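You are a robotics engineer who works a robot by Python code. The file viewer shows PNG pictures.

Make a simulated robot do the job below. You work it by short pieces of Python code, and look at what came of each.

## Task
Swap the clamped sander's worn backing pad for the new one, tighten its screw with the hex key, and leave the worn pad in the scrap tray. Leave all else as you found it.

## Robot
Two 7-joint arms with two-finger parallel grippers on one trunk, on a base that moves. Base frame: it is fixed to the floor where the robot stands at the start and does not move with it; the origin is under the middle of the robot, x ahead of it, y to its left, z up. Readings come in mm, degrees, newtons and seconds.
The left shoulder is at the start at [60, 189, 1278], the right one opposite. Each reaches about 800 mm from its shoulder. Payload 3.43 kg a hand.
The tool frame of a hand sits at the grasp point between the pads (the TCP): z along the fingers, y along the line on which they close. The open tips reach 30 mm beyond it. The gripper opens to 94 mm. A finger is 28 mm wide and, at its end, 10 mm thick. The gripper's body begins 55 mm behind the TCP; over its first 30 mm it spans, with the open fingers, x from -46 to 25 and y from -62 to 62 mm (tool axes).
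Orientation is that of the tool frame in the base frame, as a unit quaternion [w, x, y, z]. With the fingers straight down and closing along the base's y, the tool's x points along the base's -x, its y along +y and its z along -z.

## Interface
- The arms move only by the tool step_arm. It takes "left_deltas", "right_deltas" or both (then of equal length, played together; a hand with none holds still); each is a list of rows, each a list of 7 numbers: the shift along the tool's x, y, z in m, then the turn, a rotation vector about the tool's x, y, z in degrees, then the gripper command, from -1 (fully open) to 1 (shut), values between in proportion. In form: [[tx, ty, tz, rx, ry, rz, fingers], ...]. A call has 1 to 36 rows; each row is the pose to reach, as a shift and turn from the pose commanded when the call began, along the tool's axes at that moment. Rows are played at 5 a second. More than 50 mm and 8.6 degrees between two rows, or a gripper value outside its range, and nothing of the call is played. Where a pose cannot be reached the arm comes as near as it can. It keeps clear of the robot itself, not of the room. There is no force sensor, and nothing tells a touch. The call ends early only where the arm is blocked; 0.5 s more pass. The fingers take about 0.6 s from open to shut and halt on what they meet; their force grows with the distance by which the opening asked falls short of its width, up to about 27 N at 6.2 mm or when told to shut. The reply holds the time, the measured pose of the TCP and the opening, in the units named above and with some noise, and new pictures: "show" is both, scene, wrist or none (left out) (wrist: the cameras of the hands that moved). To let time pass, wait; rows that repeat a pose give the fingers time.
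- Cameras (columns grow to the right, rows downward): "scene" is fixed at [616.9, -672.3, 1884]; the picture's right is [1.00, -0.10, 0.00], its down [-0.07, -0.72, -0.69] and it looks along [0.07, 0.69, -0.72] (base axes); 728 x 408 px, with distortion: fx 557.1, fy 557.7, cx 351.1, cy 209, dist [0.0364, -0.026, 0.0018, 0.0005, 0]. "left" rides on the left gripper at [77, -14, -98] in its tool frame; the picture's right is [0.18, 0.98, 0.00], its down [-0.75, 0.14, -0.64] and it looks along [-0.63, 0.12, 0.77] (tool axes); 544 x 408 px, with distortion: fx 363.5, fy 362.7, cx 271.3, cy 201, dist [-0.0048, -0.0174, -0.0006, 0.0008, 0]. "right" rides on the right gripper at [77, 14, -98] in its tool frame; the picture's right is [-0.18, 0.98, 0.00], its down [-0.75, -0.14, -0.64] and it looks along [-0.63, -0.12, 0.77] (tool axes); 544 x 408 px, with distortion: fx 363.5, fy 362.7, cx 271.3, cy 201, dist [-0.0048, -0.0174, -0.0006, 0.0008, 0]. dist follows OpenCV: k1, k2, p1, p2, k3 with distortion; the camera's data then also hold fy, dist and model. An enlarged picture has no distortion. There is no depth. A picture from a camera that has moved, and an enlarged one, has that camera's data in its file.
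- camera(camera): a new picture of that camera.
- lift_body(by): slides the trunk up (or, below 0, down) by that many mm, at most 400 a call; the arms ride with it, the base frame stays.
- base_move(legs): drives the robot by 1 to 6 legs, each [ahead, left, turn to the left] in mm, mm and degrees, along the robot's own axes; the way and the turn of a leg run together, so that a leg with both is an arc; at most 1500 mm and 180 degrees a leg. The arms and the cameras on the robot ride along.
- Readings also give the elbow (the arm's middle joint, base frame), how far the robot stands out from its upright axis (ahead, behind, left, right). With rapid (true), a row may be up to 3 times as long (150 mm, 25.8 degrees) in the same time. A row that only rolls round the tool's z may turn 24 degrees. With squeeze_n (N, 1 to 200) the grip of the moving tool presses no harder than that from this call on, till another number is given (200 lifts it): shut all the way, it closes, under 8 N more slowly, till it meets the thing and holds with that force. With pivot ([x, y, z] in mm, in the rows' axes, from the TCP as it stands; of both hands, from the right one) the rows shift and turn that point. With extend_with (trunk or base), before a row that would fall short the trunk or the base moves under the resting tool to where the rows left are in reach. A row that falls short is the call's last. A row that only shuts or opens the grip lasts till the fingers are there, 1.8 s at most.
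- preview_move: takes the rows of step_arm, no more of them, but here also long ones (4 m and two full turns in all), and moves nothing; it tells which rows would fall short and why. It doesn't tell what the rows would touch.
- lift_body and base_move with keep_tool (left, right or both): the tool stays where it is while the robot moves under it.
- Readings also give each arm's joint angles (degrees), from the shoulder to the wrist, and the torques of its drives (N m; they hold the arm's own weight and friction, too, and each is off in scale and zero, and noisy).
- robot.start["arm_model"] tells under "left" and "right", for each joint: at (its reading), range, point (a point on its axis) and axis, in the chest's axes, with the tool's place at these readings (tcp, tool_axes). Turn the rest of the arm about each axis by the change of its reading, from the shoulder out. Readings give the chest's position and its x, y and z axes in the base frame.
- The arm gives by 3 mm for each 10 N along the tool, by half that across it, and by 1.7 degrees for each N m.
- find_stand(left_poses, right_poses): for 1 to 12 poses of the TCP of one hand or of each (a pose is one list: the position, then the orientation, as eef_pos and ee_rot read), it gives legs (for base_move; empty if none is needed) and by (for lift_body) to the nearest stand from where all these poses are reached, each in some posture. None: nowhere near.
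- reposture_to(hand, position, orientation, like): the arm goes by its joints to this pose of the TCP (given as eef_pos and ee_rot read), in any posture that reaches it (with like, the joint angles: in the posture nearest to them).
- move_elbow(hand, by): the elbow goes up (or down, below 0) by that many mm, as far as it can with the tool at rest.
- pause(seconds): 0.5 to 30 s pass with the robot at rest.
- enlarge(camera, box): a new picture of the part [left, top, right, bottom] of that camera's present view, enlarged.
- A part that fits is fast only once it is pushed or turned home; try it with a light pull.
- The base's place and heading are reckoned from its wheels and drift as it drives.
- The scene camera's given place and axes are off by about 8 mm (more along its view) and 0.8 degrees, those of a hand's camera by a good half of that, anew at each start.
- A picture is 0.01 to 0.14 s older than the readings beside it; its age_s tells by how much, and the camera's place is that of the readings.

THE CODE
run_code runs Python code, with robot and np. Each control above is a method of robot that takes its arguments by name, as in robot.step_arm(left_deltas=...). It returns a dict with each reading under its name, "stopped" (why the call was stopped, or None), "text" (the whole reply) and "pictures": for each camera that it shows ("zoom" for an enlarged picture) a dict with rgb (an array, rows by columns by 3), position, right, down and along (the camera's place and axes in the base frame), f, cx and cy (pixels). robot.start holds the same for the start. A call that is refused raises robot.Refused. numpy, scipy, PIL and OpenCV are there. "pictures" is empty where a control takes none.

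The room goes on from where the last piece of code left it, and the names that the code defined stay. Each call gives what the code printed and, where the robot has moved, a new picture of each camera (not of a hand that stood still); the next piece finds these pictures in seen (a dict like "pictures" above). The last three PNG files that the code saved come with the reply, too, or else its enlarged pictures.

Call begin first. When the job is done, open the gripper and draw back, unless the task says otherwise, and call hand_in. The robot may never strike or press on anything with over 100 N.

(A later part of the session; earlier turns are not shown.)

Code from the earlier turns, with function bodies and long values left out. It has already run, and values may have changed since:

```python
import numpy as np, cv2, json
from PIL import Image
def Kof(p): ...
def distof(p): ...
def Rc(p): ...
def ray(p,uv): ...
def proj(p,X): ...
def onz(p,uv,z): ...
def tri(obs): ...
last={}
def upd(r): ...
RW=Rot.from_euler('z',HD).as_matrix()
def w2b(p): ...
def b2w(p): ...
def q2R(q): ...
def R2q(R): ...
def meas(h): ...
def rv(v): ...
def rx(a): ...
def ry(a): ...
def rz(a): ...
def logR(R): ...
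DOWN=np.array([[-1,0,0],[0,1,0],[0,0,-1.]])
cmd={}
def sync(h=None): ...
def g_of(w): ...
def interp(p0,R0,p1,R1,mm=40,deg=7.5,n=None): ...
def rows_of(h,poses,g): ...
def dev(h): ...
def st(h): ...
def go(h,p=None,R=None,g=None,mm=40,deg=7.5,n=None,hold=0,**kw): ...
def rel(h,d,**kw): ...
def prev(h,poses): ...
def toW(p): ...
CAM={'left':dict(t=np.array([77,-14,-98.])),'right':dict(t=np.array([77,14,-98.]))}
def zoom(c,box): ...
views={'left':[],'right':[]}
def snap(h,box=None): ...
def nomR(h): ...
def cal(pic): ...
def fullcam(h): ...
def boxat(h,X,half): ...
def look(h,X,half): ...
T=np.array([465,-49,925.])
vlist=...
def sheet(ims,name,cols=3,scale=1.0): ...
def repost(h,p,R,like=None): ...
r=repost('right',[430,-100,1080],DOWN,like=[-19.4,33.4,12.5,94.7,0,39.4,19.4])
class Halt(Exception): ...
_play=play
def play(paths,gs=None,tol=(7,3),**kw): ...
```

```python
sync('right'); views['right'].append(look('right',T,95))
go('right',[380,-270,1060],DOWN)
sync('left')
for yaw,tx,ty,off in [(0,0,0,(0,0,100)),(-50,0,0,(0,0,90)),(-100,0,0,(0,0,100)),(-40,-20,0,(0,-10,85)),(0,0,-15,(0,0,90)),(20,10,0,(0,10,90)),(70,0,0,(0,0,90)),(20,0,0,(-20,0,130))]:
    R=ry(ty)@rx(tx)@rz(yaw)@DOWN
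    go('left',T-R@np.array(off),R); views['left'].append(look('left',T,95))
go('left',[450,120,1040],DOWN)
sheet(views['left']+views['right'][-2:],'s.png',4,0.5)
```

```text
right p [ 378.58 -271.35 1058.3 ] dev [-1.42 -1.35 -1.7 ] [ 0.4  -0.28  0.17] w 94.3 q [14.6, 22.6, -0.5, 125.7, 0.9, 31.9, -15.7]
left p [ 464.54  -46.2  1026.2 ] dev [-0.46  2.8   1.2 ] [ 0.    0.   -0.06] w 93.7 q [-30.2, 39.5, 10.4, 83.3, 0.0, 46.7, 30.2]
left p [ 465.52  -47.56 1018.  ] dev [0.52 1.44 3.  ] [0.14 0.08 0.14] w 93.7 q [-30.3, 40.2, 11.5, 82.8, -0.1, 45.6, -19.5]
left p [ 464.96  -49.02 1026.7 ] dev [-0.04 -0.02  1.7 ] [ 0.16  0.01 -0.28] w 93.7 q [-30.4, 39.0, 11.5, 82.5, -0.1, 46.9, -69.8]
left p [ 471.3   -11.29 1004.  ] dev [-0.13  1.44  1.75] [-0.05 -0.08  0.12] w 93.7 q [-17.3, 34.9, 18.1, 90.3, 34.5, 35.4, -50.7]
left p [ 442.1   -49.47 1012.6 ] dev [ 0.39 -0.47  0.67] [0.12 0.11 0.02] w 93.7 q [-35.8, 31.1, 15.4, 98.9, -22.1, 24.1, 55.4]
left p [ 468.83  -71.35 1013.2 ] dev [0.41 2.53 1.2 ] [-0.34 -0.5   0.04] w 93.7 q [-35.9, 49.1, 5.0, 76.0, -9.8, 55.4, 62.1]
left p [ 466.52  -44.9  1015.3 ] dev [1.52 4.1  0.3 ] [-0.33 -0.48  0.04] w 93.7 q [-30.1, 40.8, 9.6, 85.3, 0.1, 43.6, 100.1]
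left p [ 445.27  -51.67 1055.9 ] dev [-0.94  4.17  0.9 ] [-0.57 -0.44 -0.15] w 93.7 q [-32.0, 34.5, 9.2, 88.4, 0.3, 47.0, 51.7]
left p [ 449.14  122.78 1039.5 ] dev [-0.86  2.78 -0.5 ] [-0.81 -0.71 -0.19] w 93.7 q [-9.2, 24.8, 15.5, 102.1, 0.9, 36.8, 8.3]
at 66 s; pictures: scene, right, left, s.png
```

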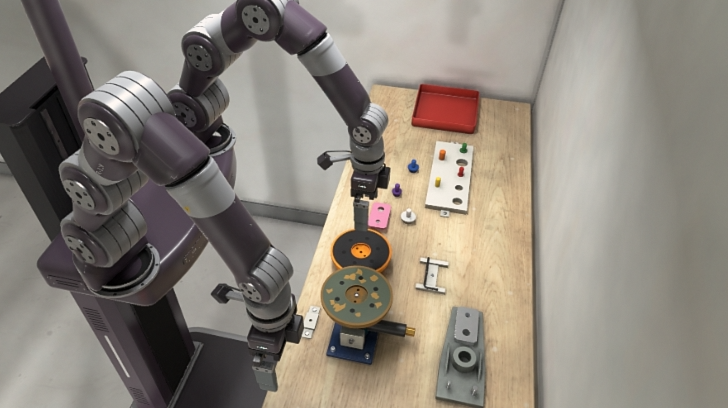

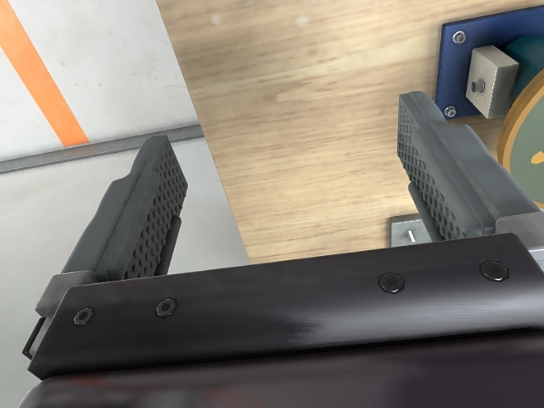

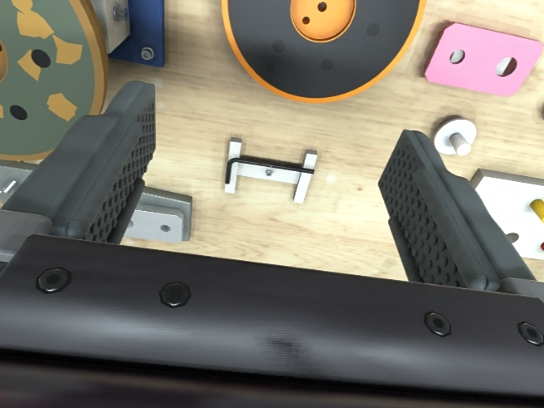

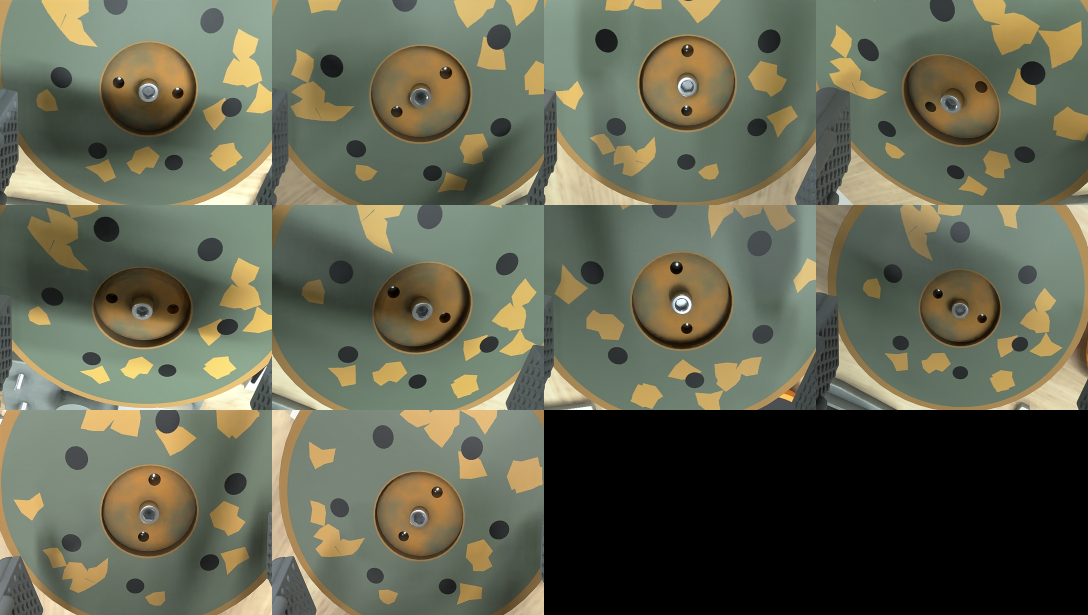

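```python
from scipy.optimize import least_squares
def dots(pic):
    a=cv2.GaussianBlur(pic['rgb'].astype(np.float32),(0,0),1.2)
    R_,G_,B_=a[...,0],a[...,1],a[...,2]
    f=(G_-B_)/(G_+15)
    m=((f<0.0)&(G_<130)&(R_<G_*1.25+5)).astype(np.uint8)
    m=cv2.morphologyEx(m,cv2.MORPH_OPEN,np.ones((3,3),np.uint8))
    cs,_=cv2.findContours(m,cv2.RETR_EXTERNAL,cv2.CHAIN_APPROX_NONE); out=[]
    H,W=m.shape
    for c in cs:
        A=cv2.contourArea(c)
        if A<350 or A>3500: continue
        x,y,w,h=cv2.boundingRect(c)
        if x<2 or y<2 or x+w>W-2 or y+h>H-2: continue
        e=cv2.fitEllipse(c)
        if abs(A/(np.pi*e[1][0]*e[1][1]/4)-1)>0.03: continue
        out.append(np.array(e[0]))
    return out
allv=views['right']+views['left']
D=[dots(v) for v in allv]; print([len(d) for d in D])
P0=[onz(cal(allv[0]),u,925) for u in D[0]]; print(np.array(P0))
ims=[]
for v,d in zip(allv,D):
    im=v['rgb'].copy()
    for u in d: cv2.circle(im,tuple(int(round(x)) for x in u),6,(255,0,0),-1)
    ims.append(im)
sheet(ims,'s.png',5,0.4)
```

```text
[4, 5, 6, 5, 2, 3, 5, 2, 3, 3, 6, 4, 4, 2, 4, 4, 5, 5, 5]
[[511.75 -20.52 925.  ]
 [473.4    1.02 925.  ]
 [436.31 -65.48 925.  ]
 [435.73 -21.63 925.  ]]
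at 66 s; pictures: s.png
```

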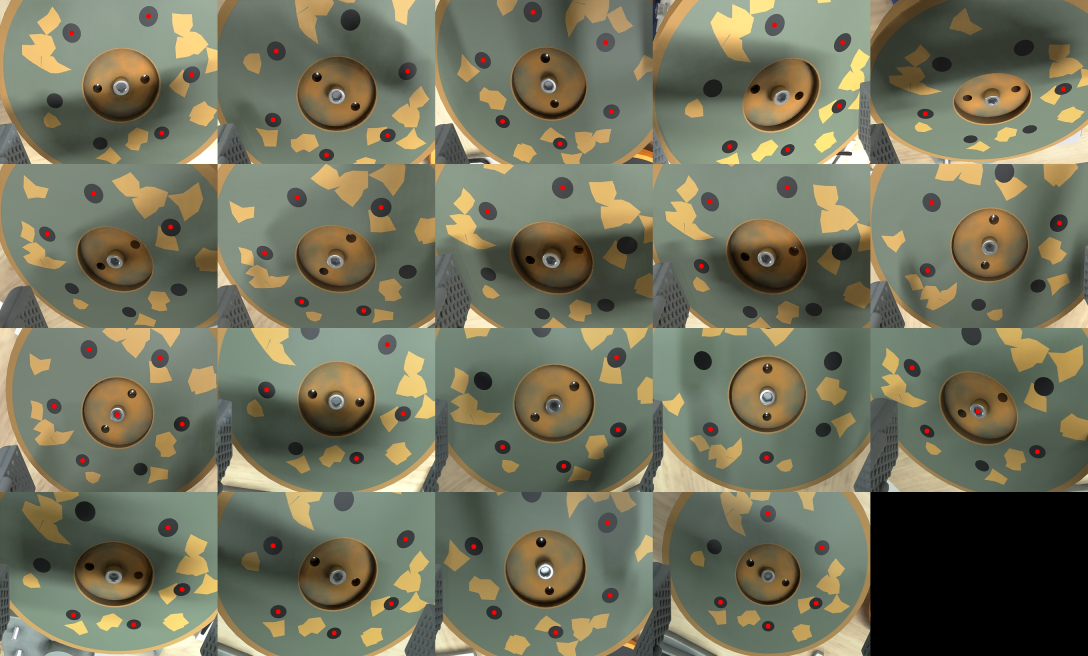

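```python
def dots(pic):
    G=cv2.GaussianBlur(pic['rgb'][...,1].astype(np.float32),(0,0),1.0)
    bg=cv2.morphologyEx(G,cv2.MORPH_CLOSE,cv2.getStructuringElement(cv2.MORPH_ELLIPSE,(71,71)))
    H,W=G.shape; out=[]
    for th in (0.72,0.62,0.8,0.52):
        m=(G/bg<th).astype(np.uint8)
        cs,_=cv2.findContours(m,cv2.RETR_LIST,cv2.CHAIN_APPROX_NONE)
        for c in cs:
            A=cv2.contourArea(c)
            if A<350 or A>3500: continue
            x,y,w,h=cv2.boundingRect(c)
            if x<2 or y<2 or x+w>W-2 or y+h>H-2: continue
            e=cv2.fitEllipse(c)
            if abs(A/(np.pi*e[1][0]*e[1][1]/4)-1)>0.012: continue
            if any(np.linalg.norm(o-e[0])<8 for o in out): continue
            out.append(np.array(e[0]))
    return out
D=[dots(v) for v in allv]
obs=[]
for i,(v,d) in enumerate(zip(allv,D)):
    pts=[onz(cal(v),u,925) for u in d]
    c0=np.array([473,-43.])
    for u,X in zip(d,pts):
        dd=X[:2]-c0; rr=np.linalg.norm(dd)
        if rr>28 and rr<65:
            k=int(round((np.degrees(np.arctan2(dd[1],dd[0]))-30)/60))%6
            obs.append((i,k,u))
print(len(obs))
def unpack(x):
    for j,h in enumerate(('right','left')):
        CAM[h]['t']=CAM[h]['t0']+x[6*j:6*j+3]; CAM[h]['R']=CAM[h]['R0']@rv(x[6*j+3:6*j+6])
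    return x[12:30].reshape(6,3), x[30:33]
def res(x):
    X,off=unpack(x); cs=[cal(v) for v in allv]; o=[]
    for i,k,u in obs:
        Xk=X[k]+(off if allv[i]['hand']=='left' else 0)
        o.append(proj(cs[i],Xk)[0]-u)
    return np.r_[np.concatenate(o),x[:12]*0.05,off*0.3]
X0=np.array([[473+43*np.cos(np.radians(30+60*k)),-43+43*np.sin(np.radians(30+60*k)),925] for k in range(6)])
s=least_squares(res,np.r_[np.zeros(12),X0.ravel(),0,0,0],loss='soft_l1',f_scale=2)
X,off=unpack(s.x); e=res(s.x)[:2*len(obs)].reshape(-1,2)
print(s.x[:6],s.x[6:12],'left offset',off); print(X,X.mean(0),np.linalg.norm(X-X.mean(0),axis=1)); print('rms',np.sqrt((e**2).mean()))
for i in range(len(allv)):
    ee=np.array([e[j] for j,o in enumerate(obs) if o[0]==i]); print(i,len(ee),ee.mean(0),ee.std(0),allv[i]['f'])
```

```text
107
[ 6.   -5.7  -9.28 -0.3   0.27  0.38] [-2.56  4.9  -0.86  0.04 -1.61 -1.05] left offset [-0.09  0.77 -0.83]
[[502.33 -25.49 941.64]
 [465.35  -4.63 941.65]
 [428.94 -26.2  941.59]
 [429.46 -68.6  941.42]
 [466.28 -89.36 941.46]
 [502.73 -67.78 941.63]] [465.85 -47.01 941.57] [42.36 42.38 42.37 42.31 42.36 42.32]
rms 2.4502370828594073
0 6 [ 0.94 -2.15] [0.36 0.39] 820.4
1 6 [ 1.83 -1.25] [0.56 0.78] 820.2
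2 6 [-2.52  1.95] [0.42 0.63] 820.2
3 6 [-1.03 -0.47] [0.63 0.43] 820.7
4 6 [ 1.69 -0.44] [1.2 0.3] 820.4
5 6 [ 1.09 -0.56] [0.63 0.16] 819.8
6 6 [-0.28 -0.91] [0.54 0.38] 820.4
7 6 [-0.56 -1.07] [0.29 0.53] 821.5
8 6 [-3.63  3.2 ] [0.26 0.6 ] 821.3
9 5 [1.01 4.13] [0.28 0.86] 774.9
10 6 [0.06 1.37] [0.24 0.4 ] 777.8
11 5 [-5.09  2.69] [1.26 0.65] 777.8
12 5 [-4.49 -1.06] [1.48 0.84] 777.8
13 5 [-0.68 -1.71] [0.97 0.78] 777.8
14 5 [ 3.55 -0.13] [2.11 0.72] 777.1
15 6 [3.3  6.16] [1.75 0.89] 777.8
16 5 [-0.37 -0.22] [1.44 0.76] 777.9
17 5 [ 3.03 -2.36] [0.89 0.96] 777.8
18 6 [-0.6  -0.09] [0.95 0.58] 777.4
at 66 s; pictures: none, as the robot has not moved
```

```python
sync()
def setg(h,w=None,g=None,**kw):
    g=g_of(w) if g is None else g
    return play({h:[cmd[h]]*2},{h:g},**kw)
fv={'left':[],'right':[]}
for w in (94,50,10):
    for h in fv:
        setg(h,w,quiet=True)
        ww=last[h+'_grip_width']
        for sgn in (-1,1):
            p,R=meas(h)
            v=look(h,p+R@np.array([0,sgn*ww/2,22]),55); v['w']=ww; v['sgn']=sgn; fv[h].append(v)
def mark(v,Xs,col=(255,0,0),tool=False,r=2,im=None):
    im=v['rgb'].copy() if im is None else im
    Xs=np.atleast_2d(np.array(Xs,float))
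    if tool: Xs=Xs@v['tR'].T+v['tp']
    for u in proj(cal(v) if 'tR' in v else v,Xs):
        if np.all(np.abs(u)<5000): cv2.circle(im,(int(round(u[0])),int(round(u[1]))),r,col,-1)
    return im
for h in fv:
    sheet([mark(v,[[x,v['sgn']*v['w']/2,z] for x in(-14,14) for z in (30,0)],tool=True) for v in fv[h]],h+'.png',2)
    print([v['w'] for v in fv[h]])
```

```text
[93.7, 93.7, 49.8, 49.8, 9.7, 9.7]
[94.3, 94.3, 49.4, 49.4, 9.1, 9.1]
at 76 s; pictures: scene, right, left, left.png, right.png
```

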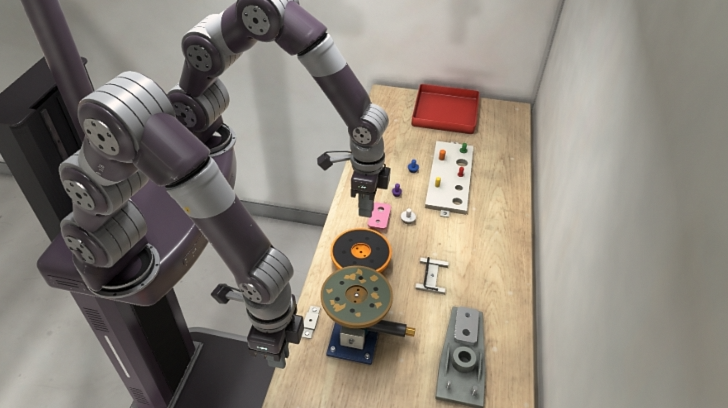

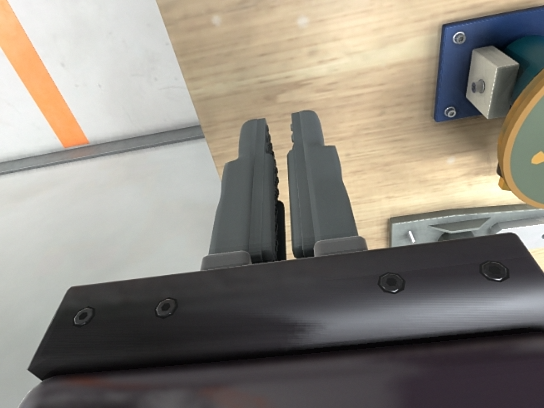

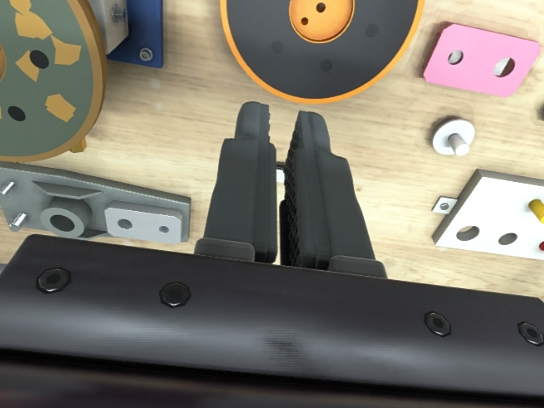

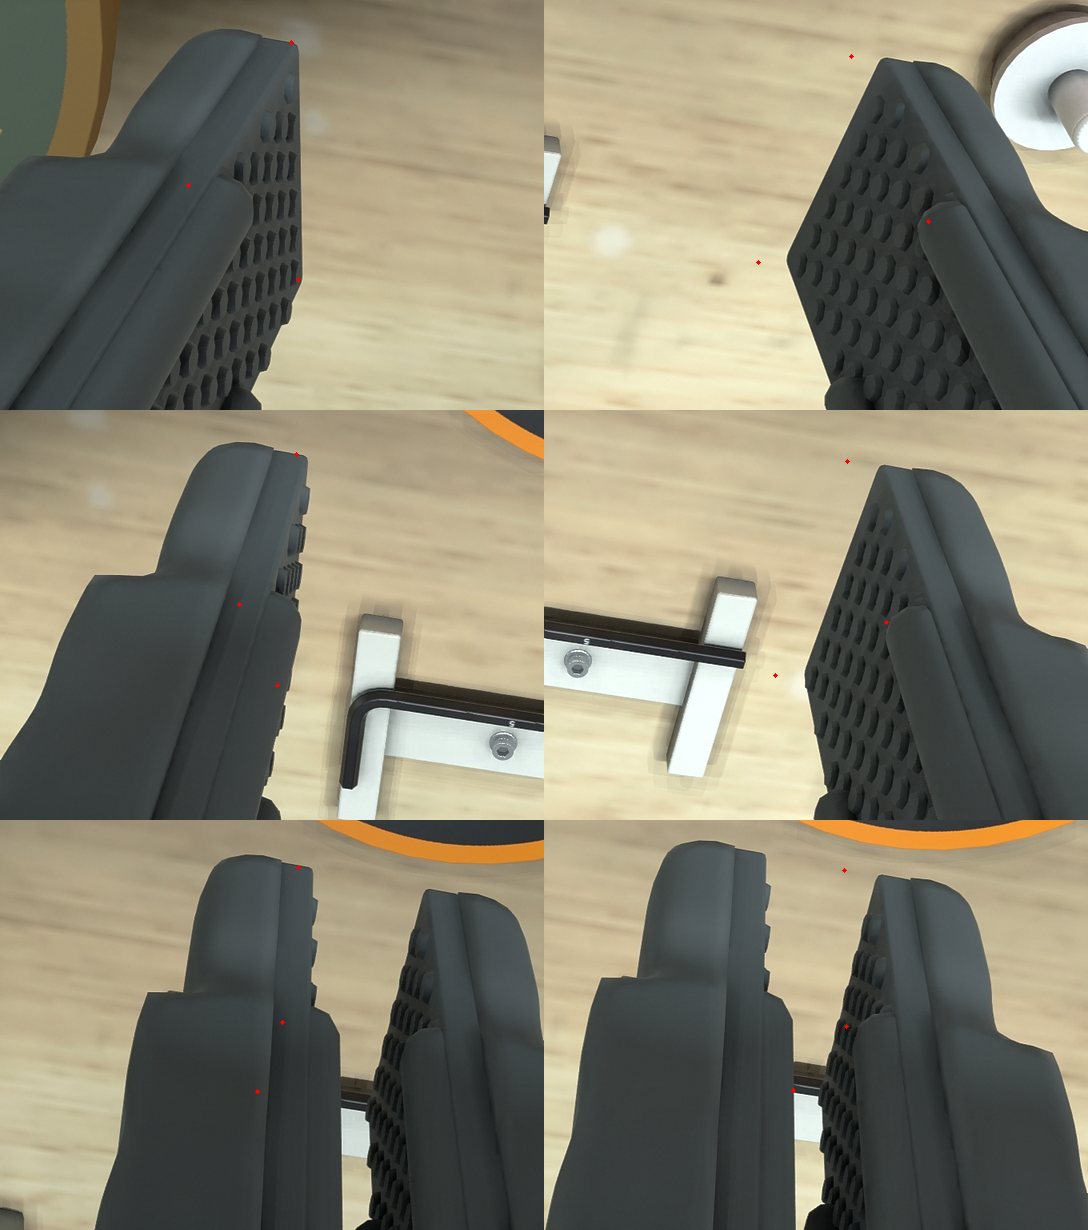

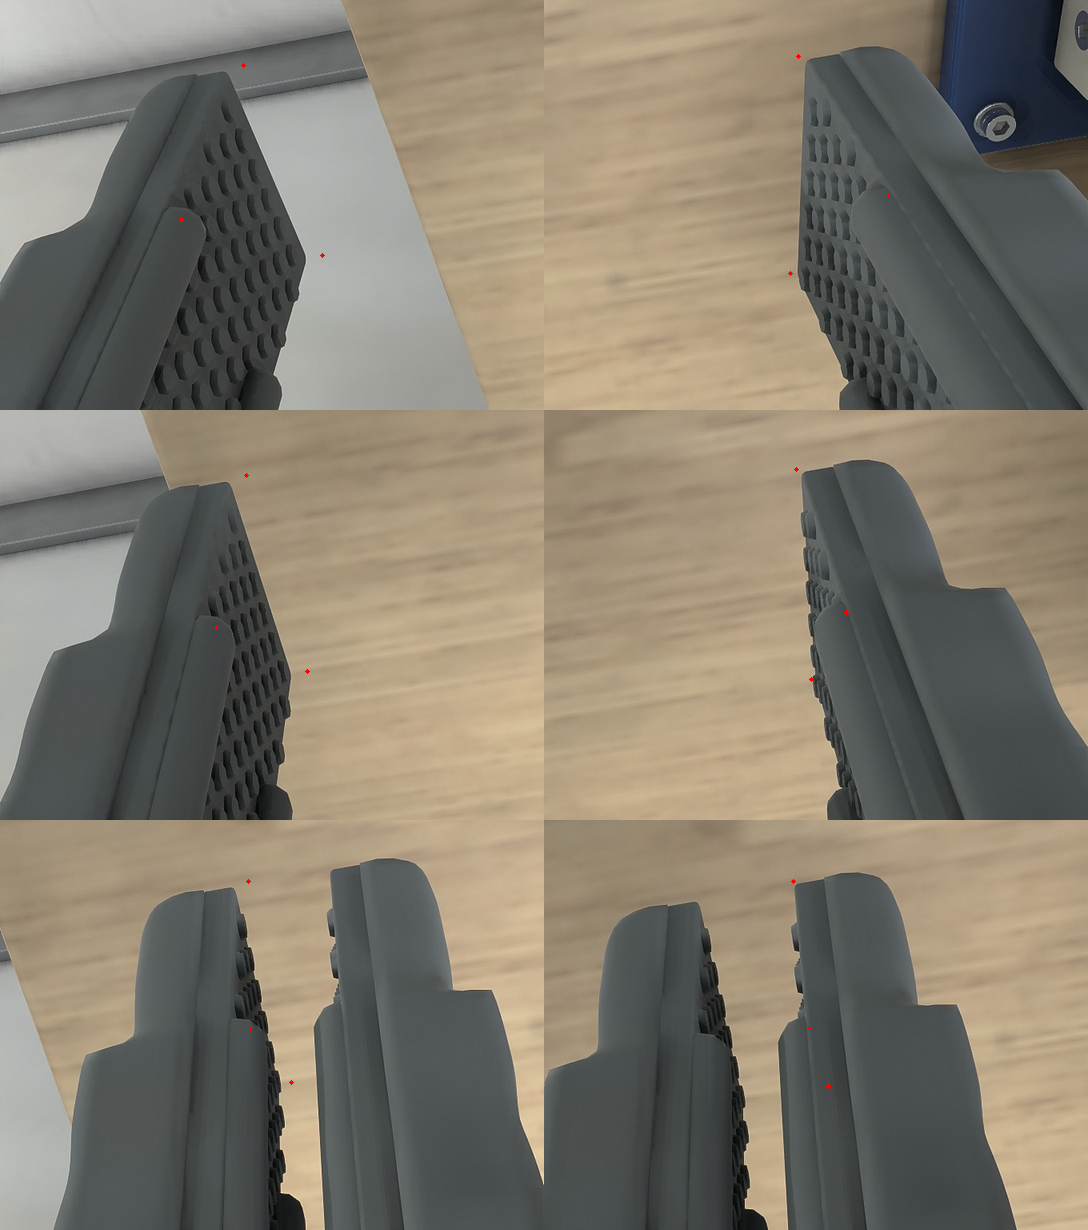

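```python
fo={'left':[(0,-1,14,(298,43)),(0,-1,-14,(303,279)),(1,1,14,(339,57)),(1,1,-14,(242,260)),(2,-1,14,(308,46)),(3,1,14,(338,54)),(3,1,-14,(261,267)),(4,-1,14,(314,48)),(4,1,14,(426,69))],
'right':[(0,-1,14,(228,71)),(0,-1,-14,(306,260)),(1,1,14,(262,59)),(1,1,-14,(254,276)),(2,-1,14,(231,72)),(2,-1,-14,(291,265)),(3,1,14,(258,63)),(4,-1,14,(236,67)),(4,1,14,(330,50))]}
nv=len(allv)
def res2(x,full=False):
    X,off=unpack(x); o=[]; dl,hw,zt=x[33:36]; dp=x[36:36+3*nv].reshape(nv,3); fs=x[-2:]
    def cc(v,d=0):
        c=cal(v); c['position']=c['position']+d
        k=fs[0 if v['hand']=='right' else 1]/100+1
        P=robot.start['pictures'][v['hand']]
        c['f']=c['f']*k
        return c
    cs=[cc(v,dp[i]) for i,v in enumerate(allv)]
    for i,k,u in obs:
        o.append((proj(cs[i],X[k]+(off if allv[i]['hand']=='left' else 0))[0]-u)/0.4)
    f=[]
    for h in fo:
        for i,sg,xx,u in fo[h]:
            v=fv[h][i]; Xt=np.array([np.sign(xx)*hw,sg*(v['w']/2+dl),zt])
            f.append((proj(cc(v),v['tp']+v['tR']@Xt)[0]-u)/1.2)
    if full: return np.array(o)*0.4,np.array(f)*1.2,dp
    return np.r_[np.concatenate(o),np.concatenate(f),x[:3]/5,x[6:9]/5,x[3:6]/0.8,x[9:12]/0.8,off/0.7,(hw-14)/0.5,(zt-30)/0.7,dp.ravel()/0.6,fs/FS]
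for FS in (1.0,0.001):
    s2=least_squares(res2,np.r_[s.x,1,14,30,np.zeros(3*nv),0,0],loss='soft_l1',f_scale=2)
    X,off=unpack(s2.x); e,f,dp=res2(s2.x,True)
    print(s2.x[:6],s2.x[6:12],'left offset',off,'finger',s2.x[33:36],'fs',s2.x[-2:],s2.cost); print(X.mean(0),np.linalg.norm(X-X.mean(0),axis=1)); print('rms',np.sqrt((e**2).mean()),np.sqrt((f**2).mean()),dp.std(0))
print(dp.T); print(f.T)
```

```text
[ 4.43 -3.61 -7.6  -0.1  -0.26  0.06] [-4.67 -1.79  0.87  0.02  0.02 -0.33] left offset [ 0.03  0.17 -0.4 ] finger [ 0.89 13.72 29.98] fs [-0.07 -0.07] 53.75540774230018
[465.69 -46.72 940.94] [42.   42.07 41.96 42.   42.03 42.  ]
rms 0.1735943152706614 0.9232020386425627 [0.54 0.71 0.44]
[ 4.47 -3.61 -7.69 -0.09 -0.26  0.06] [-4.63 -1.8   0.78  0.03  0.02 -0.33] left offset [ 0.03  0.17 -0.4 ] finger [ 0.89 13.72 29.98] fs [-0. -0.] 53.784700324986915
[465.69 -46.72 940.93] [41.99 42.07 41.96 41.99 42.02 41.99]
rms 0.1737370470056154 0.9228352819802927 [0.53 0.71 0.44]
[[-0.31 -0.38  0.53  0.06  0.06 -0.07 -0.24 -0.36  0.41  0.09  0.25  0.4  -0.24  0.37  0.64  0.34 -0.63 -1.79  0.14]
 [ 0.46  0.38  0.74 -0.27  0.5   0.28 -0.17 -0.07 -0.81 -0.74 -0.23 -0.92 -0.44  0.46  1.18  1.59  0.25 -0.97 -0.86]
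 [-0.37 -0.01  0.25 -0.14 -0.27 -0.24 -0.66  0.16  0.64  0.42 -0.06  0.43 -0.88  0.24 -0.58  0.91 -0.04  0.31 -0.12]]
[[ 0.7  -0.82  0.02  0.31  0.53 -0.94 -0.47  0.33 -0.61 -1.24  0.57  0.81  0.74 -0.61  1.09 -0.79 -1.99  1.38]
 [ 0.38  2.34  0.24  0.16 -0.16  0.28 -2.11 -0.02 -0.89 -0.13 -1.77  1.14  0.27 -0.8   0.29 -0.17  0.19  0.31]]
at 76 s; pictures: none, as the robot has not moved
```

```python
C=np.array([465.7,-46.7,940.9])
setg('left',60,quiet=True); setg('right',60,quiet=True); sync()
kv=[]
go('left',[590,140,890],DOWN); kv.append(look('left',[605,140,815],70))
go('left',[590,140,880],rz(80)@DOWN); kv.append(look('left',[605,140,815],90))
go('left',[560,140,890],DOWN); kv.append(look('left',[605,140,815],70))
sheet(kv,'s.png',2)
```

```text
left p [590.16 142.54 892.6 ] dev [0.16 2.54 2.6 ] [-0.23 -0.04  0.06] w 59.5 q [-4.9, 68.2, 7.3, 58.5, 0.3, 45.8, 4.7]
left p [591.72 139.79 881.6 ] dev [ 1.72 -0.21  1.6 ] [ 0.19 -0.31  0.39] w 59.5 q [-5.1, 69.4, 8.1, 56.8, -0.4, 45.2, 85.9]
left p [561.64 140.06 893.  ] dev [1.64 0.06 3.  ] [-0.17 -0.38 -0.19] w 59.5 q [-5.3, 60.4, 13.5, 66.7, 0.3, 39.0, 4.9]
at 86 s; pictures: scene, right, left, s.png
```

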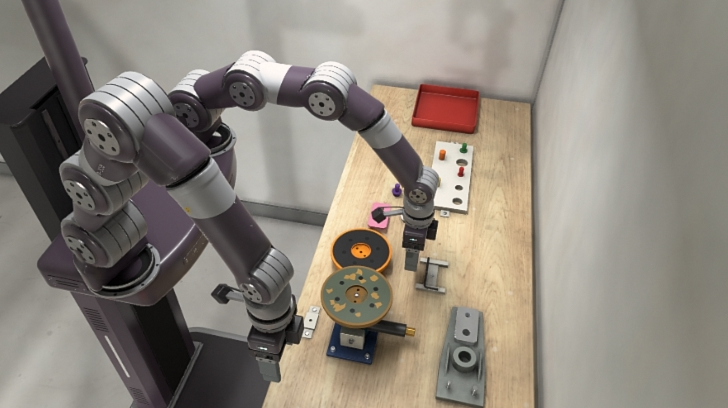

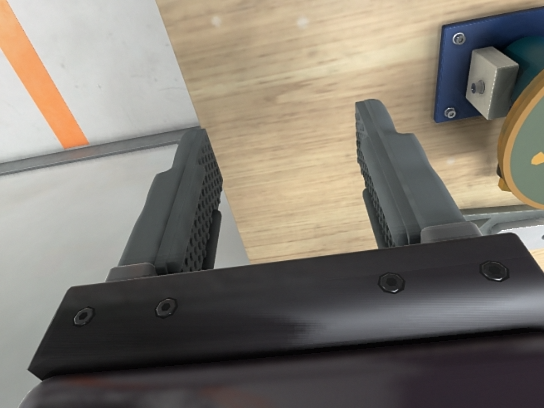

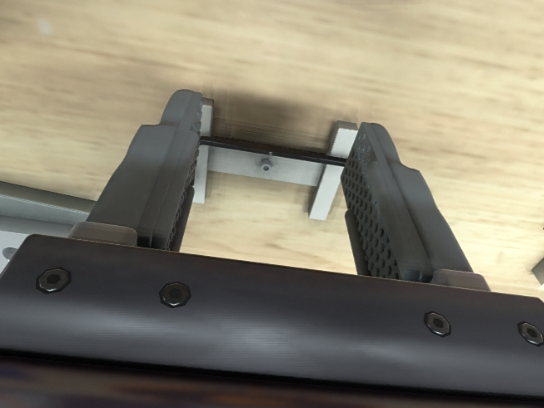

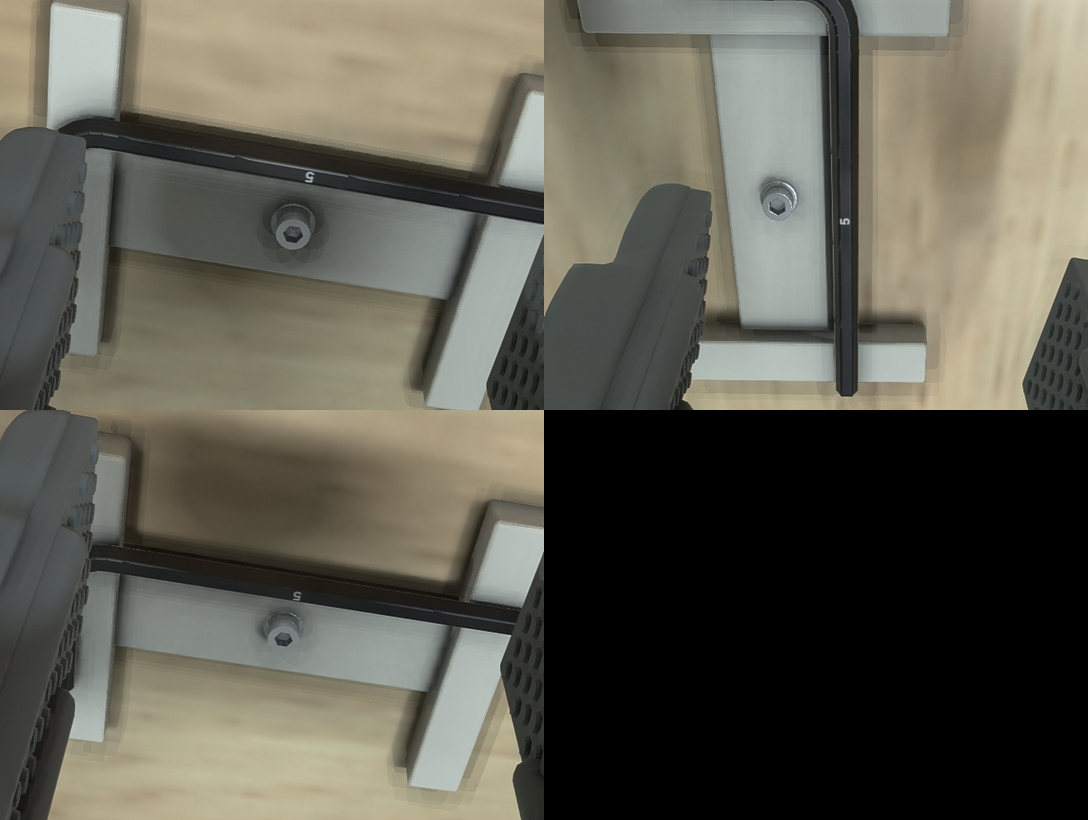

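```python
def tr(*a): 
    X,e=tri([(cal(v),u) for v,u in a]); print(X,np.array(e)); return X
tr((kv[0],(310,177)),(kv[1],(301,222)),(kv[2],(297,186)))
tr((kv[0],(293,234)),(kv[1],(233,207)),(kv[2],(284,229)))
tr((kv[1],(197,328)),(kv[0],(447,298)),(kv[2],(428,281)))
def ortho(v,c,z,half,px=4,grid=10):
    "top view: ahead is up, left is left"
    n=int(2*half*px); ii,jj=np.mgrid[0:n,0:n]
    X=np.stack([c[0]+half-(ii+.5)/px,c[1]+half-(jj+.5)/px,np.full(ii.shape,float(z))],-1).reshape(-1,3)
    p=cal(v) if 'tR' in v else v
    Xc=(X-p['position'])@Rc(p); x=Xc[:,0]/Xc[:,2];y=Xc[:,1]/Xc[:,2]; d=distof(p); r2=x*x+y*y; k=1+d[0]*r2+d[1]*r2*r2
    xd=x*k+2*d[2]*x*y+d[3]*(r2+2*x*x); yd=y*k+d[2]*(r2+2*y*y)+2*d[3]*x*y
    K=Kof(p); im=cv2.remap(v['rgb'],(K[0,0]*xd+K[0,2]).reshape(n,n).astype(np.float32),(K[1,1]*yd+K[1,2]).reshape(n,n).astype(np.float32),cv2.INTER_CUBIC)
    if grid:
        for g in np.arange(np.ceil((c[0]-half)/grid)*grid,c[0]+half,grid):
            i=int((c[0]+half-g)*px); im[min(i,n-1),::4]=(0,255,255); cv2.putText(im,'%d'%g,(0,i),0,0.35,(255,0,0),1)
        for g in np.arange(np.ceil((c[1]-half)/grid)*grid,c[1]+half,grid):
            j=int((c[1]+half-g)*px); im[::4,min(j,n-1)]=(0,255,255); cv2.putText(im,'%d'%g,(j,10),0,0.35,(255,0,0),1)
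    return im
go('left',[610,140,900],DOWN,g=-1); kv.append(look('left',[610,140,815],90))
nvw=[]
go('left',[455,165,940],DOWN); nvw.append(look('left',[450,165,825],125))
go('left',[450,170,940],rz(-70)@DOWN); nvw.append(look('left',[450,165,825],125))
go('left',[450,200,1000],DOWN)
sheet([kv[-1]]+nvw,'s.png',2)
```

```text
[599.24 144.56 814.4 ] [1.   0.64 0.73]
[614.47 144.56 807.6 ] [0.91 0.62 0.68]
[625.62 179.2  802.6 ] [0.27 0.81 0.69]
left p [610.9  142.06 902.8 ] dev [0.9  2.06 2.8 ] [-0.24  0.08  0.17] w 93.9 q [-4.6, 72.0, 5.2, 50.5, 0.2, 52.1, 4.6]
left p [455.65 166.26 938.  ] dev [ 0.65  1.26 -2.  ] [-0.26 -0.51  0.17] w 93.9 q [-3.0, 35.9, 23.5, 96.0, 0.5, 24.2, 2.8]
left p [452.08 170.86 940.8 ] dev [2.08 0.86 0.8 ] [ 0.11 -0.31  0.16] w 93.9 q [-2.5, 34.9, 23.8, 97.1, -0.3, 23.9, -66.9]
left p [ 449.38  200.99 1000.5 ] dev [-0.62  0.99  0.5 ] [-0.06 -0.36  0.17] w 93.9 q [2.0, 27.0, 21.2, 99.9, 0.1, 31.6, -1.9]
at 95 s; pictures: scene, left, s.png
```

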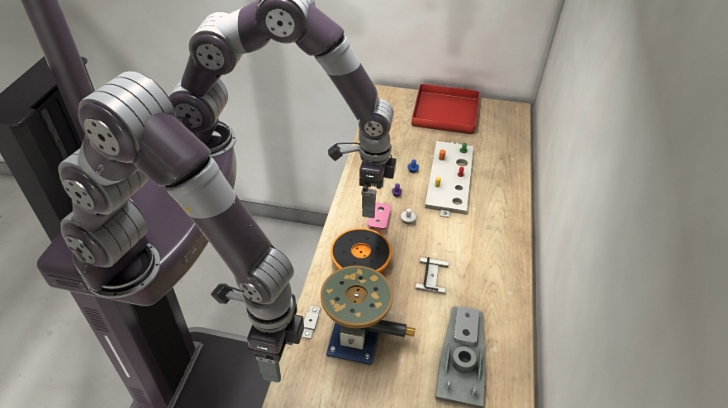

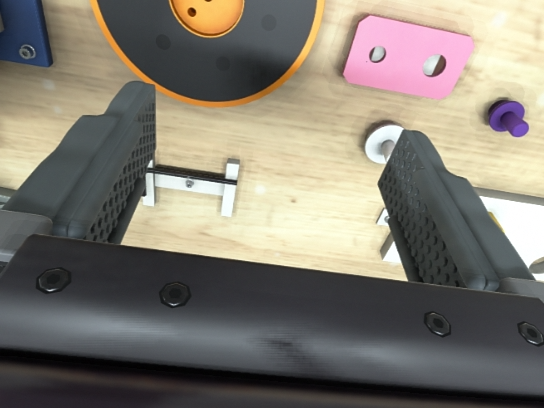

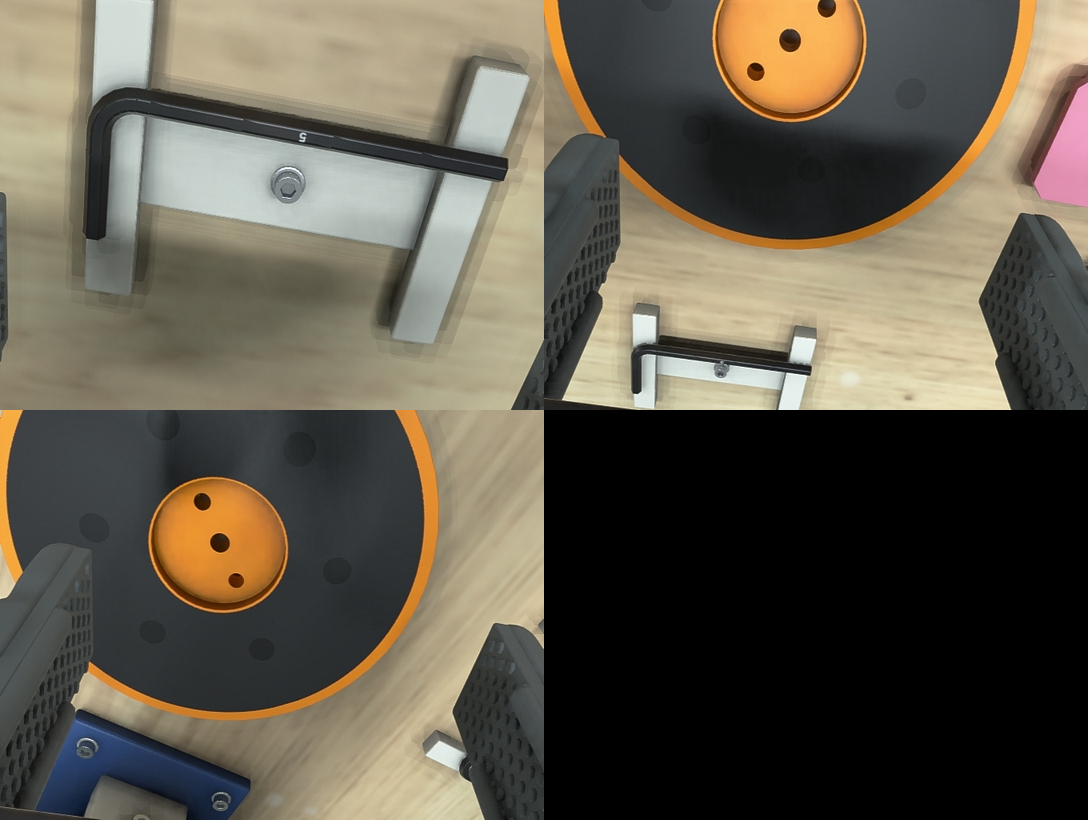

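```python
print('new centre hole');Nc=tr((nvw[0],(246,40)),(nvw[1],(220,132.5)))
print('pin holes');Na=tr((nvw[0],(211.5,71.5)),(nvw[1],(236,170.5)));Nb=tr((nvw[0],(283,7)),(nvw[1],(202,91.5)))
Na=tr((nvw[0],(211.5,71.5)),(nvw[1],(202,91.5)));Nb=tr((nvw[0],(283,7)),(nvw[1],(236,170.5)))
Image.fromarray(ortho(kv[-1],(614,144),812,55,7)).save('a.png')
sheet([views['right'][i] for i in (0,2,3,4)],'b.png',2)
```

```text
new centre hole
[434.51 153.28 833.89] [0.75 0.75]
pin holes
[446.15 143.66 834.02] [0.69 0.69]
[422.79 162.95 834.65] [0.74 0.74]
[434.27 152.41 832.89] [13.91 13.91]
[427.98 160.65 870.06] [12.51 12.51]
at 95 s; pictures: a.png, b.png
```

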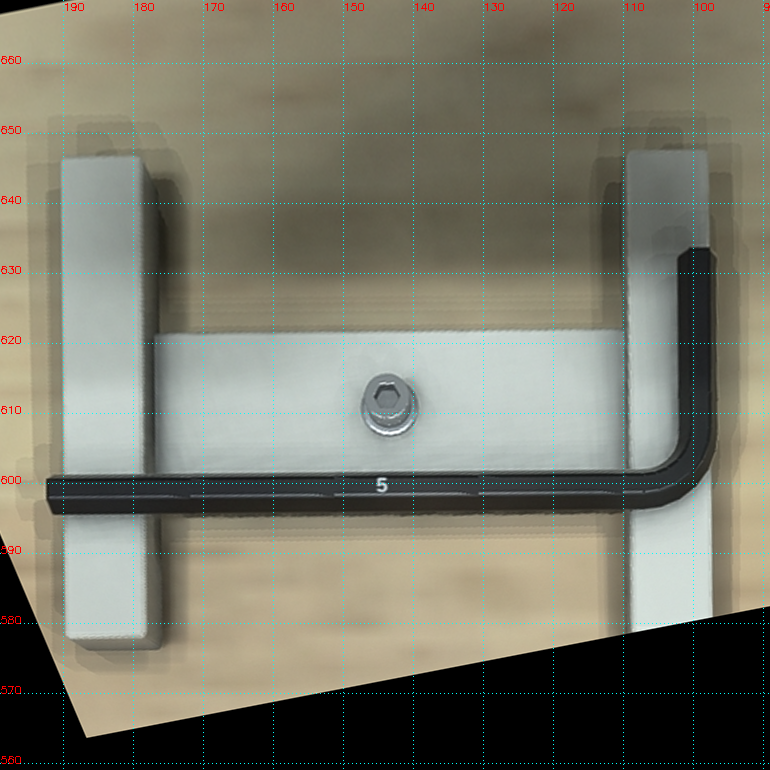

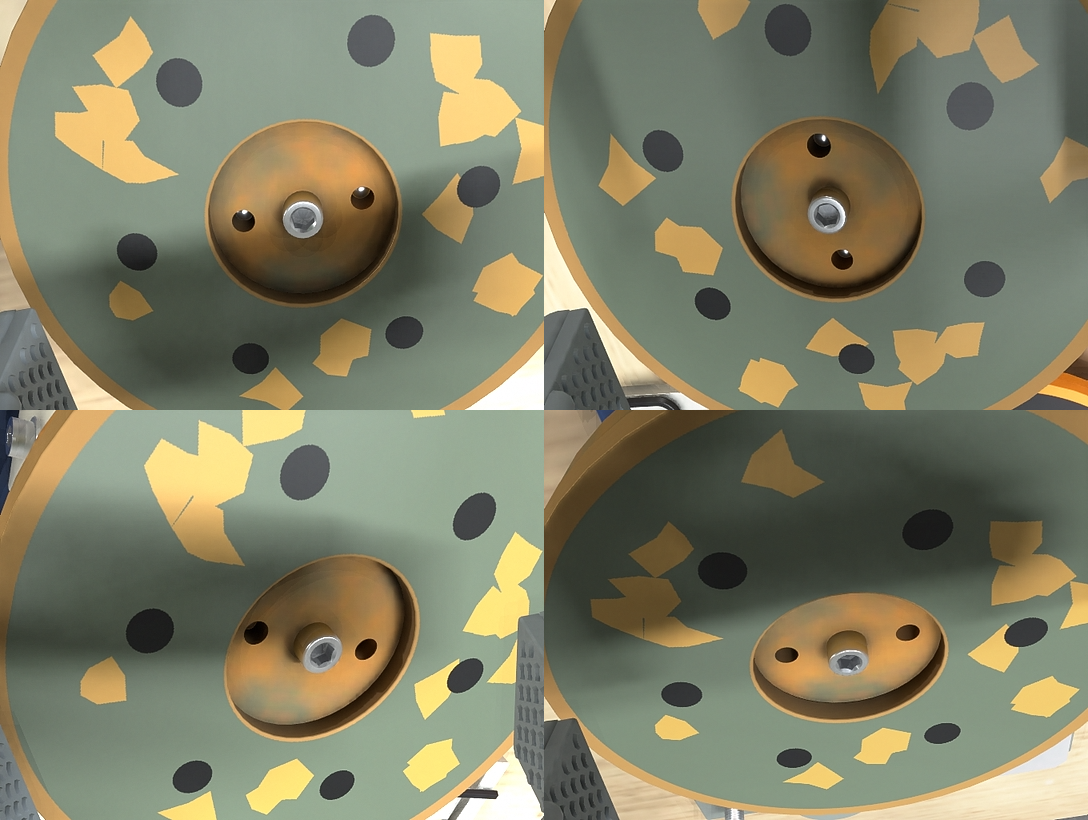

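```python
Na=np.array([446.15,143.66,834.0]);Nb=np.array([422.79,162.95,834.6])
def cald(i):
    c=cal(allv[i]); c['position']=c['position']+dp[i]; return c
for name,us in dict(head=[(302.5,219),(826.5-544,214.5),(322.5,654.5-410),(849-544,662-410)],pinA=[(243.5,221),(819-544,145.5),(256,633-410),(786.5-544,655-410)],pinB=[(362,197.5),(842.5-544,259),(366.5,649.5-410),(907.5-544,632.5-410)]).items():
    print(name,tri([(cald(i),u) for i,u in zip((0,2,3,4),us)]))
c0=cald(0)
for u in [(206,213),(402,213),(210,213),(304,119),(304,305),(0,240),(8,170),(283,219),(322,219)]:
    X=onz(c0,u,940.9); print(u,X,np.linalg.norm(X[:2]-C[:2]))
# block with the hole
hv=[]
sync('right')
go('right',[370,-130,1000],DOWN,g=-1)
go('right',[335,-60,960],DOWN); hv.append(look('right',[350,-47,812],70)); hv.append(snap('right'))
```

```text
head (array([465.8 , -46.68, 940.34]), [0.07352955802635168, 0.10423650664891256, 0.10819480526516248, 0.09995299362366258])
pinA (array([465.85, -61.65, 934.86]), [0.07413070129068393, 0.15297831556250385, 0.1045432284725074, 0.005043938616280684])
pinB (array([465.4 , -31.73, 934.95]), [0.020188039261285446, 0.16137319060905814, 0.19652537512464802, 0.056692329028743285])
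(206, 213) [459.65 -69.34 940.9 ] 23.437444339980562
(402, 213) [468.49 -22.89 940.9 ] 23.96953433445069
(210, 213) [459.83 -68.39 940.9 ] 22.474370074769944
(304, 119) [442.36 -42.53 940.9 ] 23.708782767357857
(304, 305) [488.81 -50.19 940.9 ] 23.369907741814536
(0, 240) [ 456.9  -121.01  940.9 ] 74.82879604264895
(8, 170) [ 440.81 -112.25  940.9 ] 70.11821115604509
(283, 219) [464.62 -51.36 940.9 ] 4.781243546441772
(322, 219) [466.39 -42.07 940.9 ] 4.681435853373952
right p [ 370.62 -129.3  1000.1 ] dev [0.62 0.7  0.1 ] [-0.47  0.04  0.06] w 94.0 q [-11.3, 27.0, 7.3, 126.2, -1.0, 19.7, 12.0]
right p [336.08 -60.02 959.3 ] dev [ 1.08 -0.02 -0.7 ] [-0.47  0.04  0.06] w 94.0 q [-25.5, 31.3, 11.7, 125.9, -1.9, 11.2, 27.2]
at 98 s; pictures: scene, right, 150_zoom.png
```

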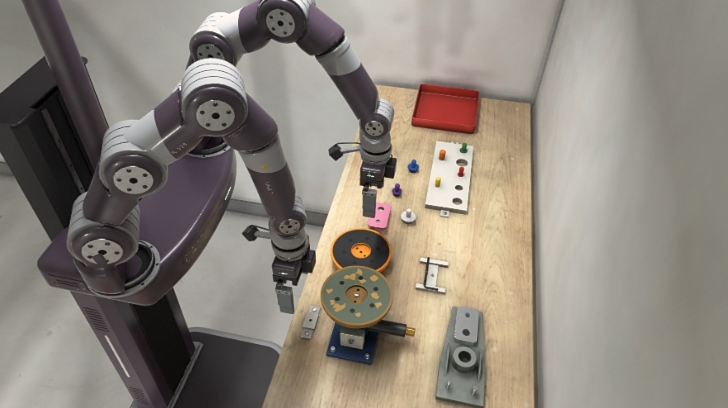

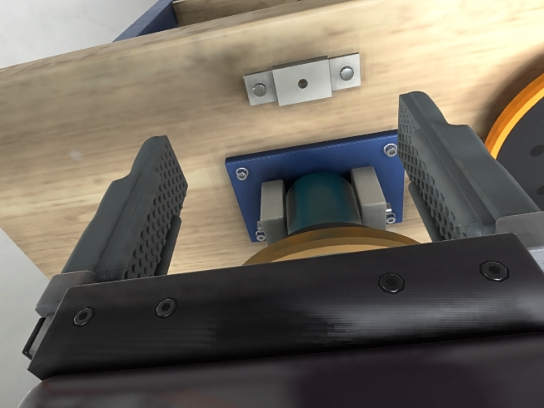

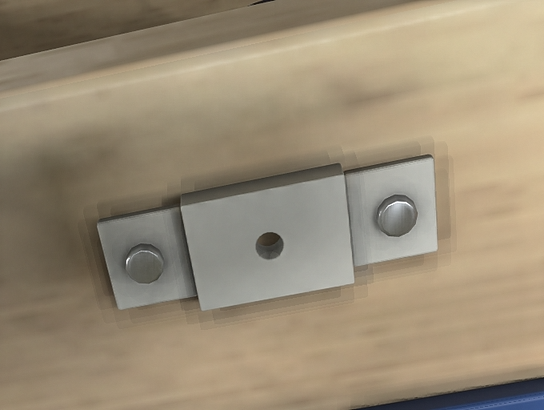

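```python
AM=robot.start['arm_model']
def chest():
    return b2w(last['chest position']), RW.T@np.array(last['chest axes']).T
def fk(h,q,full=False):
    m=AM[h]; R=np.eye(3); t=np.zeros(3); pts=[]
    for a,p,q0,qq in zip(m['axis'],m['point'],m['at'],q):
        a=np.array(a);p=np.array(p); pts.append(R@p+t)
        Rj=rv(a/np.linalg.norm(a)*(qq-q0)); t=R@(p-Rj@p)+t; R=R@Rj
    cp,cR=chest()
    P=cR@(R@np.array(m['tcp'])+t)+cp; RR=cR@R@np.array(m['tool_axes']).T
    if full: return P,RR,[cR@x+cp for x in pts]
    return P,RR
def ik(h,p,R,q0,w=0.02):
    lo,hi=np.array(AM[h]['range']).T; q0=np.clip(np.array(q0,float),lo+1.01,hi-1.01)
    def f(q):
        P,RR=fk(h,q); return np.r_[P-p,3*logR(RR@R.T),w*(q-q0)]
    s=least_squares(f,q0,bounds=(lo+1,hi-1)); return s.x,float(np.linalg.norm(s.fun[:6]))
for h in('left','right'): print(fk(h,last[h+'_joint angles'])[0],meas(h)[0])
Rs=rx(40)@rz(90)@DOWN
print(ik('right',np.array([440,-175,885.]),Rs,[0,40,10,100,60,30,-90]))
prev('right',[([370,-200,1000],DOWN),([420,-200,980],rz(90)@DOWN),([440,-190,950],Rs),([440,-175,885],Rs)])
```

```text
[ 449.58  201.16 1000.81] [451.66 202.07 999.6 ]
[335.23 -60.69 959.71] [336.43 -59.79 958.8 ]
(array([  17.07,   54.17,   21.72,   88.8 ,   57.94,   46.48, -159.67]), 0.018528541251206232)
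every row is in reach
at 98 s; pictures: scene
```

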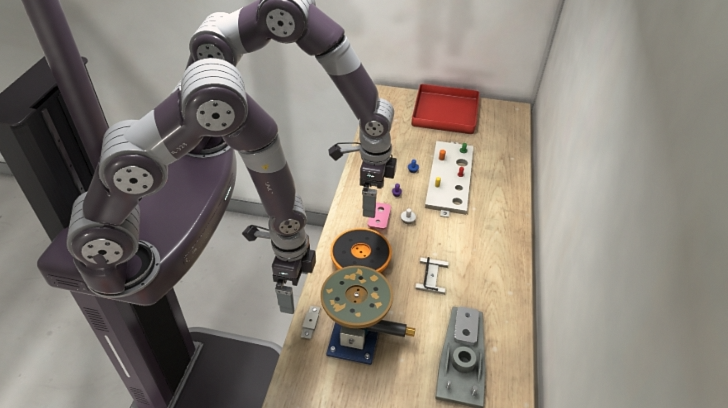

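```python
go('right',[340,-70,1000],DOWN)
go('right',[370,-130,1000],rz(60)@DOWN); hv.append(look('right',[350,-47,812],50))
go('right',[420,-220,980],rz(90)@DOWN)
go('right',[450,-200,950],Rs)
go('right',[455,-190,885],Rs)
sv=look('right',[466,-47,900],130)
Image.fromarray(np.ascontiguousarray(sv['rgb'][::-1,::-1])).save('a.png'); Image.fromarray(hv[-1]['rgb']).save('b.png')
```

```text
right p [340.2  -68.76 999.3 ] dev [ 0.2   1.24 -0.7 ] [-0.23 -0.04  0.17] w 94.0 q [-23.4, 25.2, 8.9, 127.8, -0.5, 18.1, 23.7]
right p [ 370.41 -131.17 1000.2 ] dev [ 0.41 -1.17  0.2 ] [-0.06  0.25  0.03] w 94.0 q [-10.9, 26.0, 9.2, 125.0, 0.0, 19.7, -49.3]
right p [ 420.85 -221.88  981.6 ] dev [ 0.85 -1.88  1.6 ] [-0.13 -0.19 -0.1 ] w 94.0 q [4.9, 33.9, 8.3, 114.8, -0.3, 22.7, -94.5]
right p [ 450.93 -201.88  950.3 ] dev [ 0.93 -1.88  0.3 ] [-0.06 -0.   -0.37] w 94.0 q [20.2, 49.0, 12.3, 96.1, 50.6, 51.3, -152.7]
right p [ 454.93 -191.87  885.  ] dev [-0.07 -1.87  0.  ] [-0.08 -0.04 -0.28] w 94.0 q [18.8, 61.0, 13.3, 88.7, 55.6, 47.6, -158.3]
at 106 s; pictures: scene, right, a.png, b.png
```

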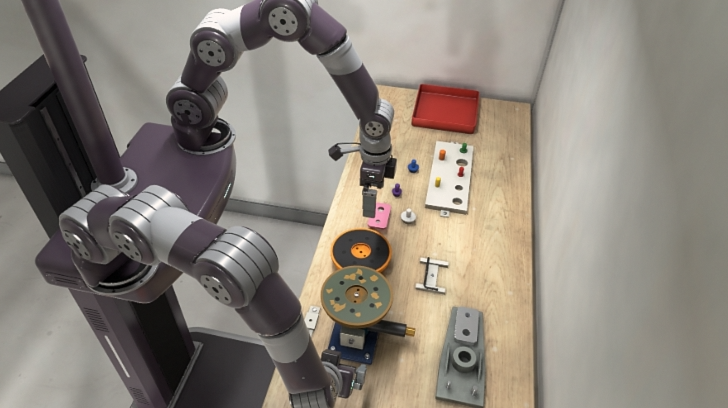

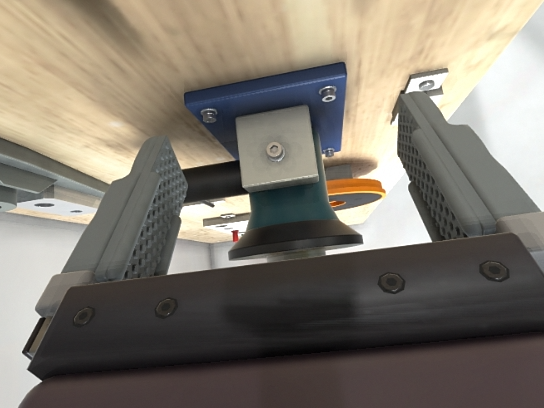

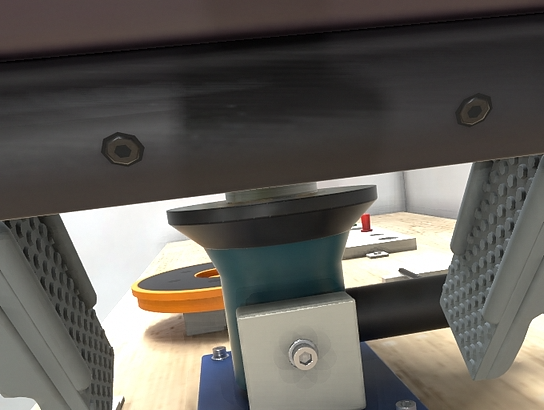

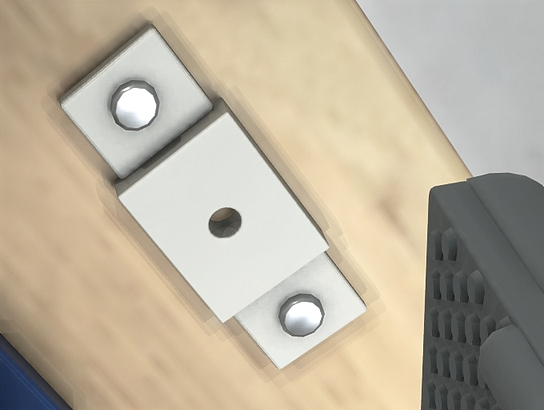

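```python
print('stand hole');Hc=tr((hv[0],(269.5,246)),(hv[2],(224.5,222.5)))
a=look('right',[434,153,825],34)
go('right',[455,-200,945],Rs)
b=look('right',[466,-47,925],130)
def circ(c,r,z,n=48): 
    t=np.linspace(0,2*np.pi,n,endpoint=False); return np.c_[c[0]+r*np.cos(t),c[1]+r*np.sin(t),np.full(n,z)]
ia=mark(a,np.r_[circ(Nc,75,840),circ(Nc,75,830),circ(Nc,75,820)],r=1)
ib=mark(b,np.r_[circ(C,75,941),circ(C,75,931),circ(C,75,921)],r=1)
sheet([ia[::-1,::-1],ib[::-1,::-1]],'a.png',1,1.5)
```

```text
stand hole
[360.58 -48.27 808.8 ] [0.43 0.43]
right p [ 456.02 -201.01  944.1 ] dev [ 1.02 -1.01 -0.9 ] [-0.15 -0.12 -0.31] w 94.0 q [20.0, 52.0, 12.1, 94.1, 51.3, 50.6, -153.3]
at 108 s; pictures: scene, right, a.png
```

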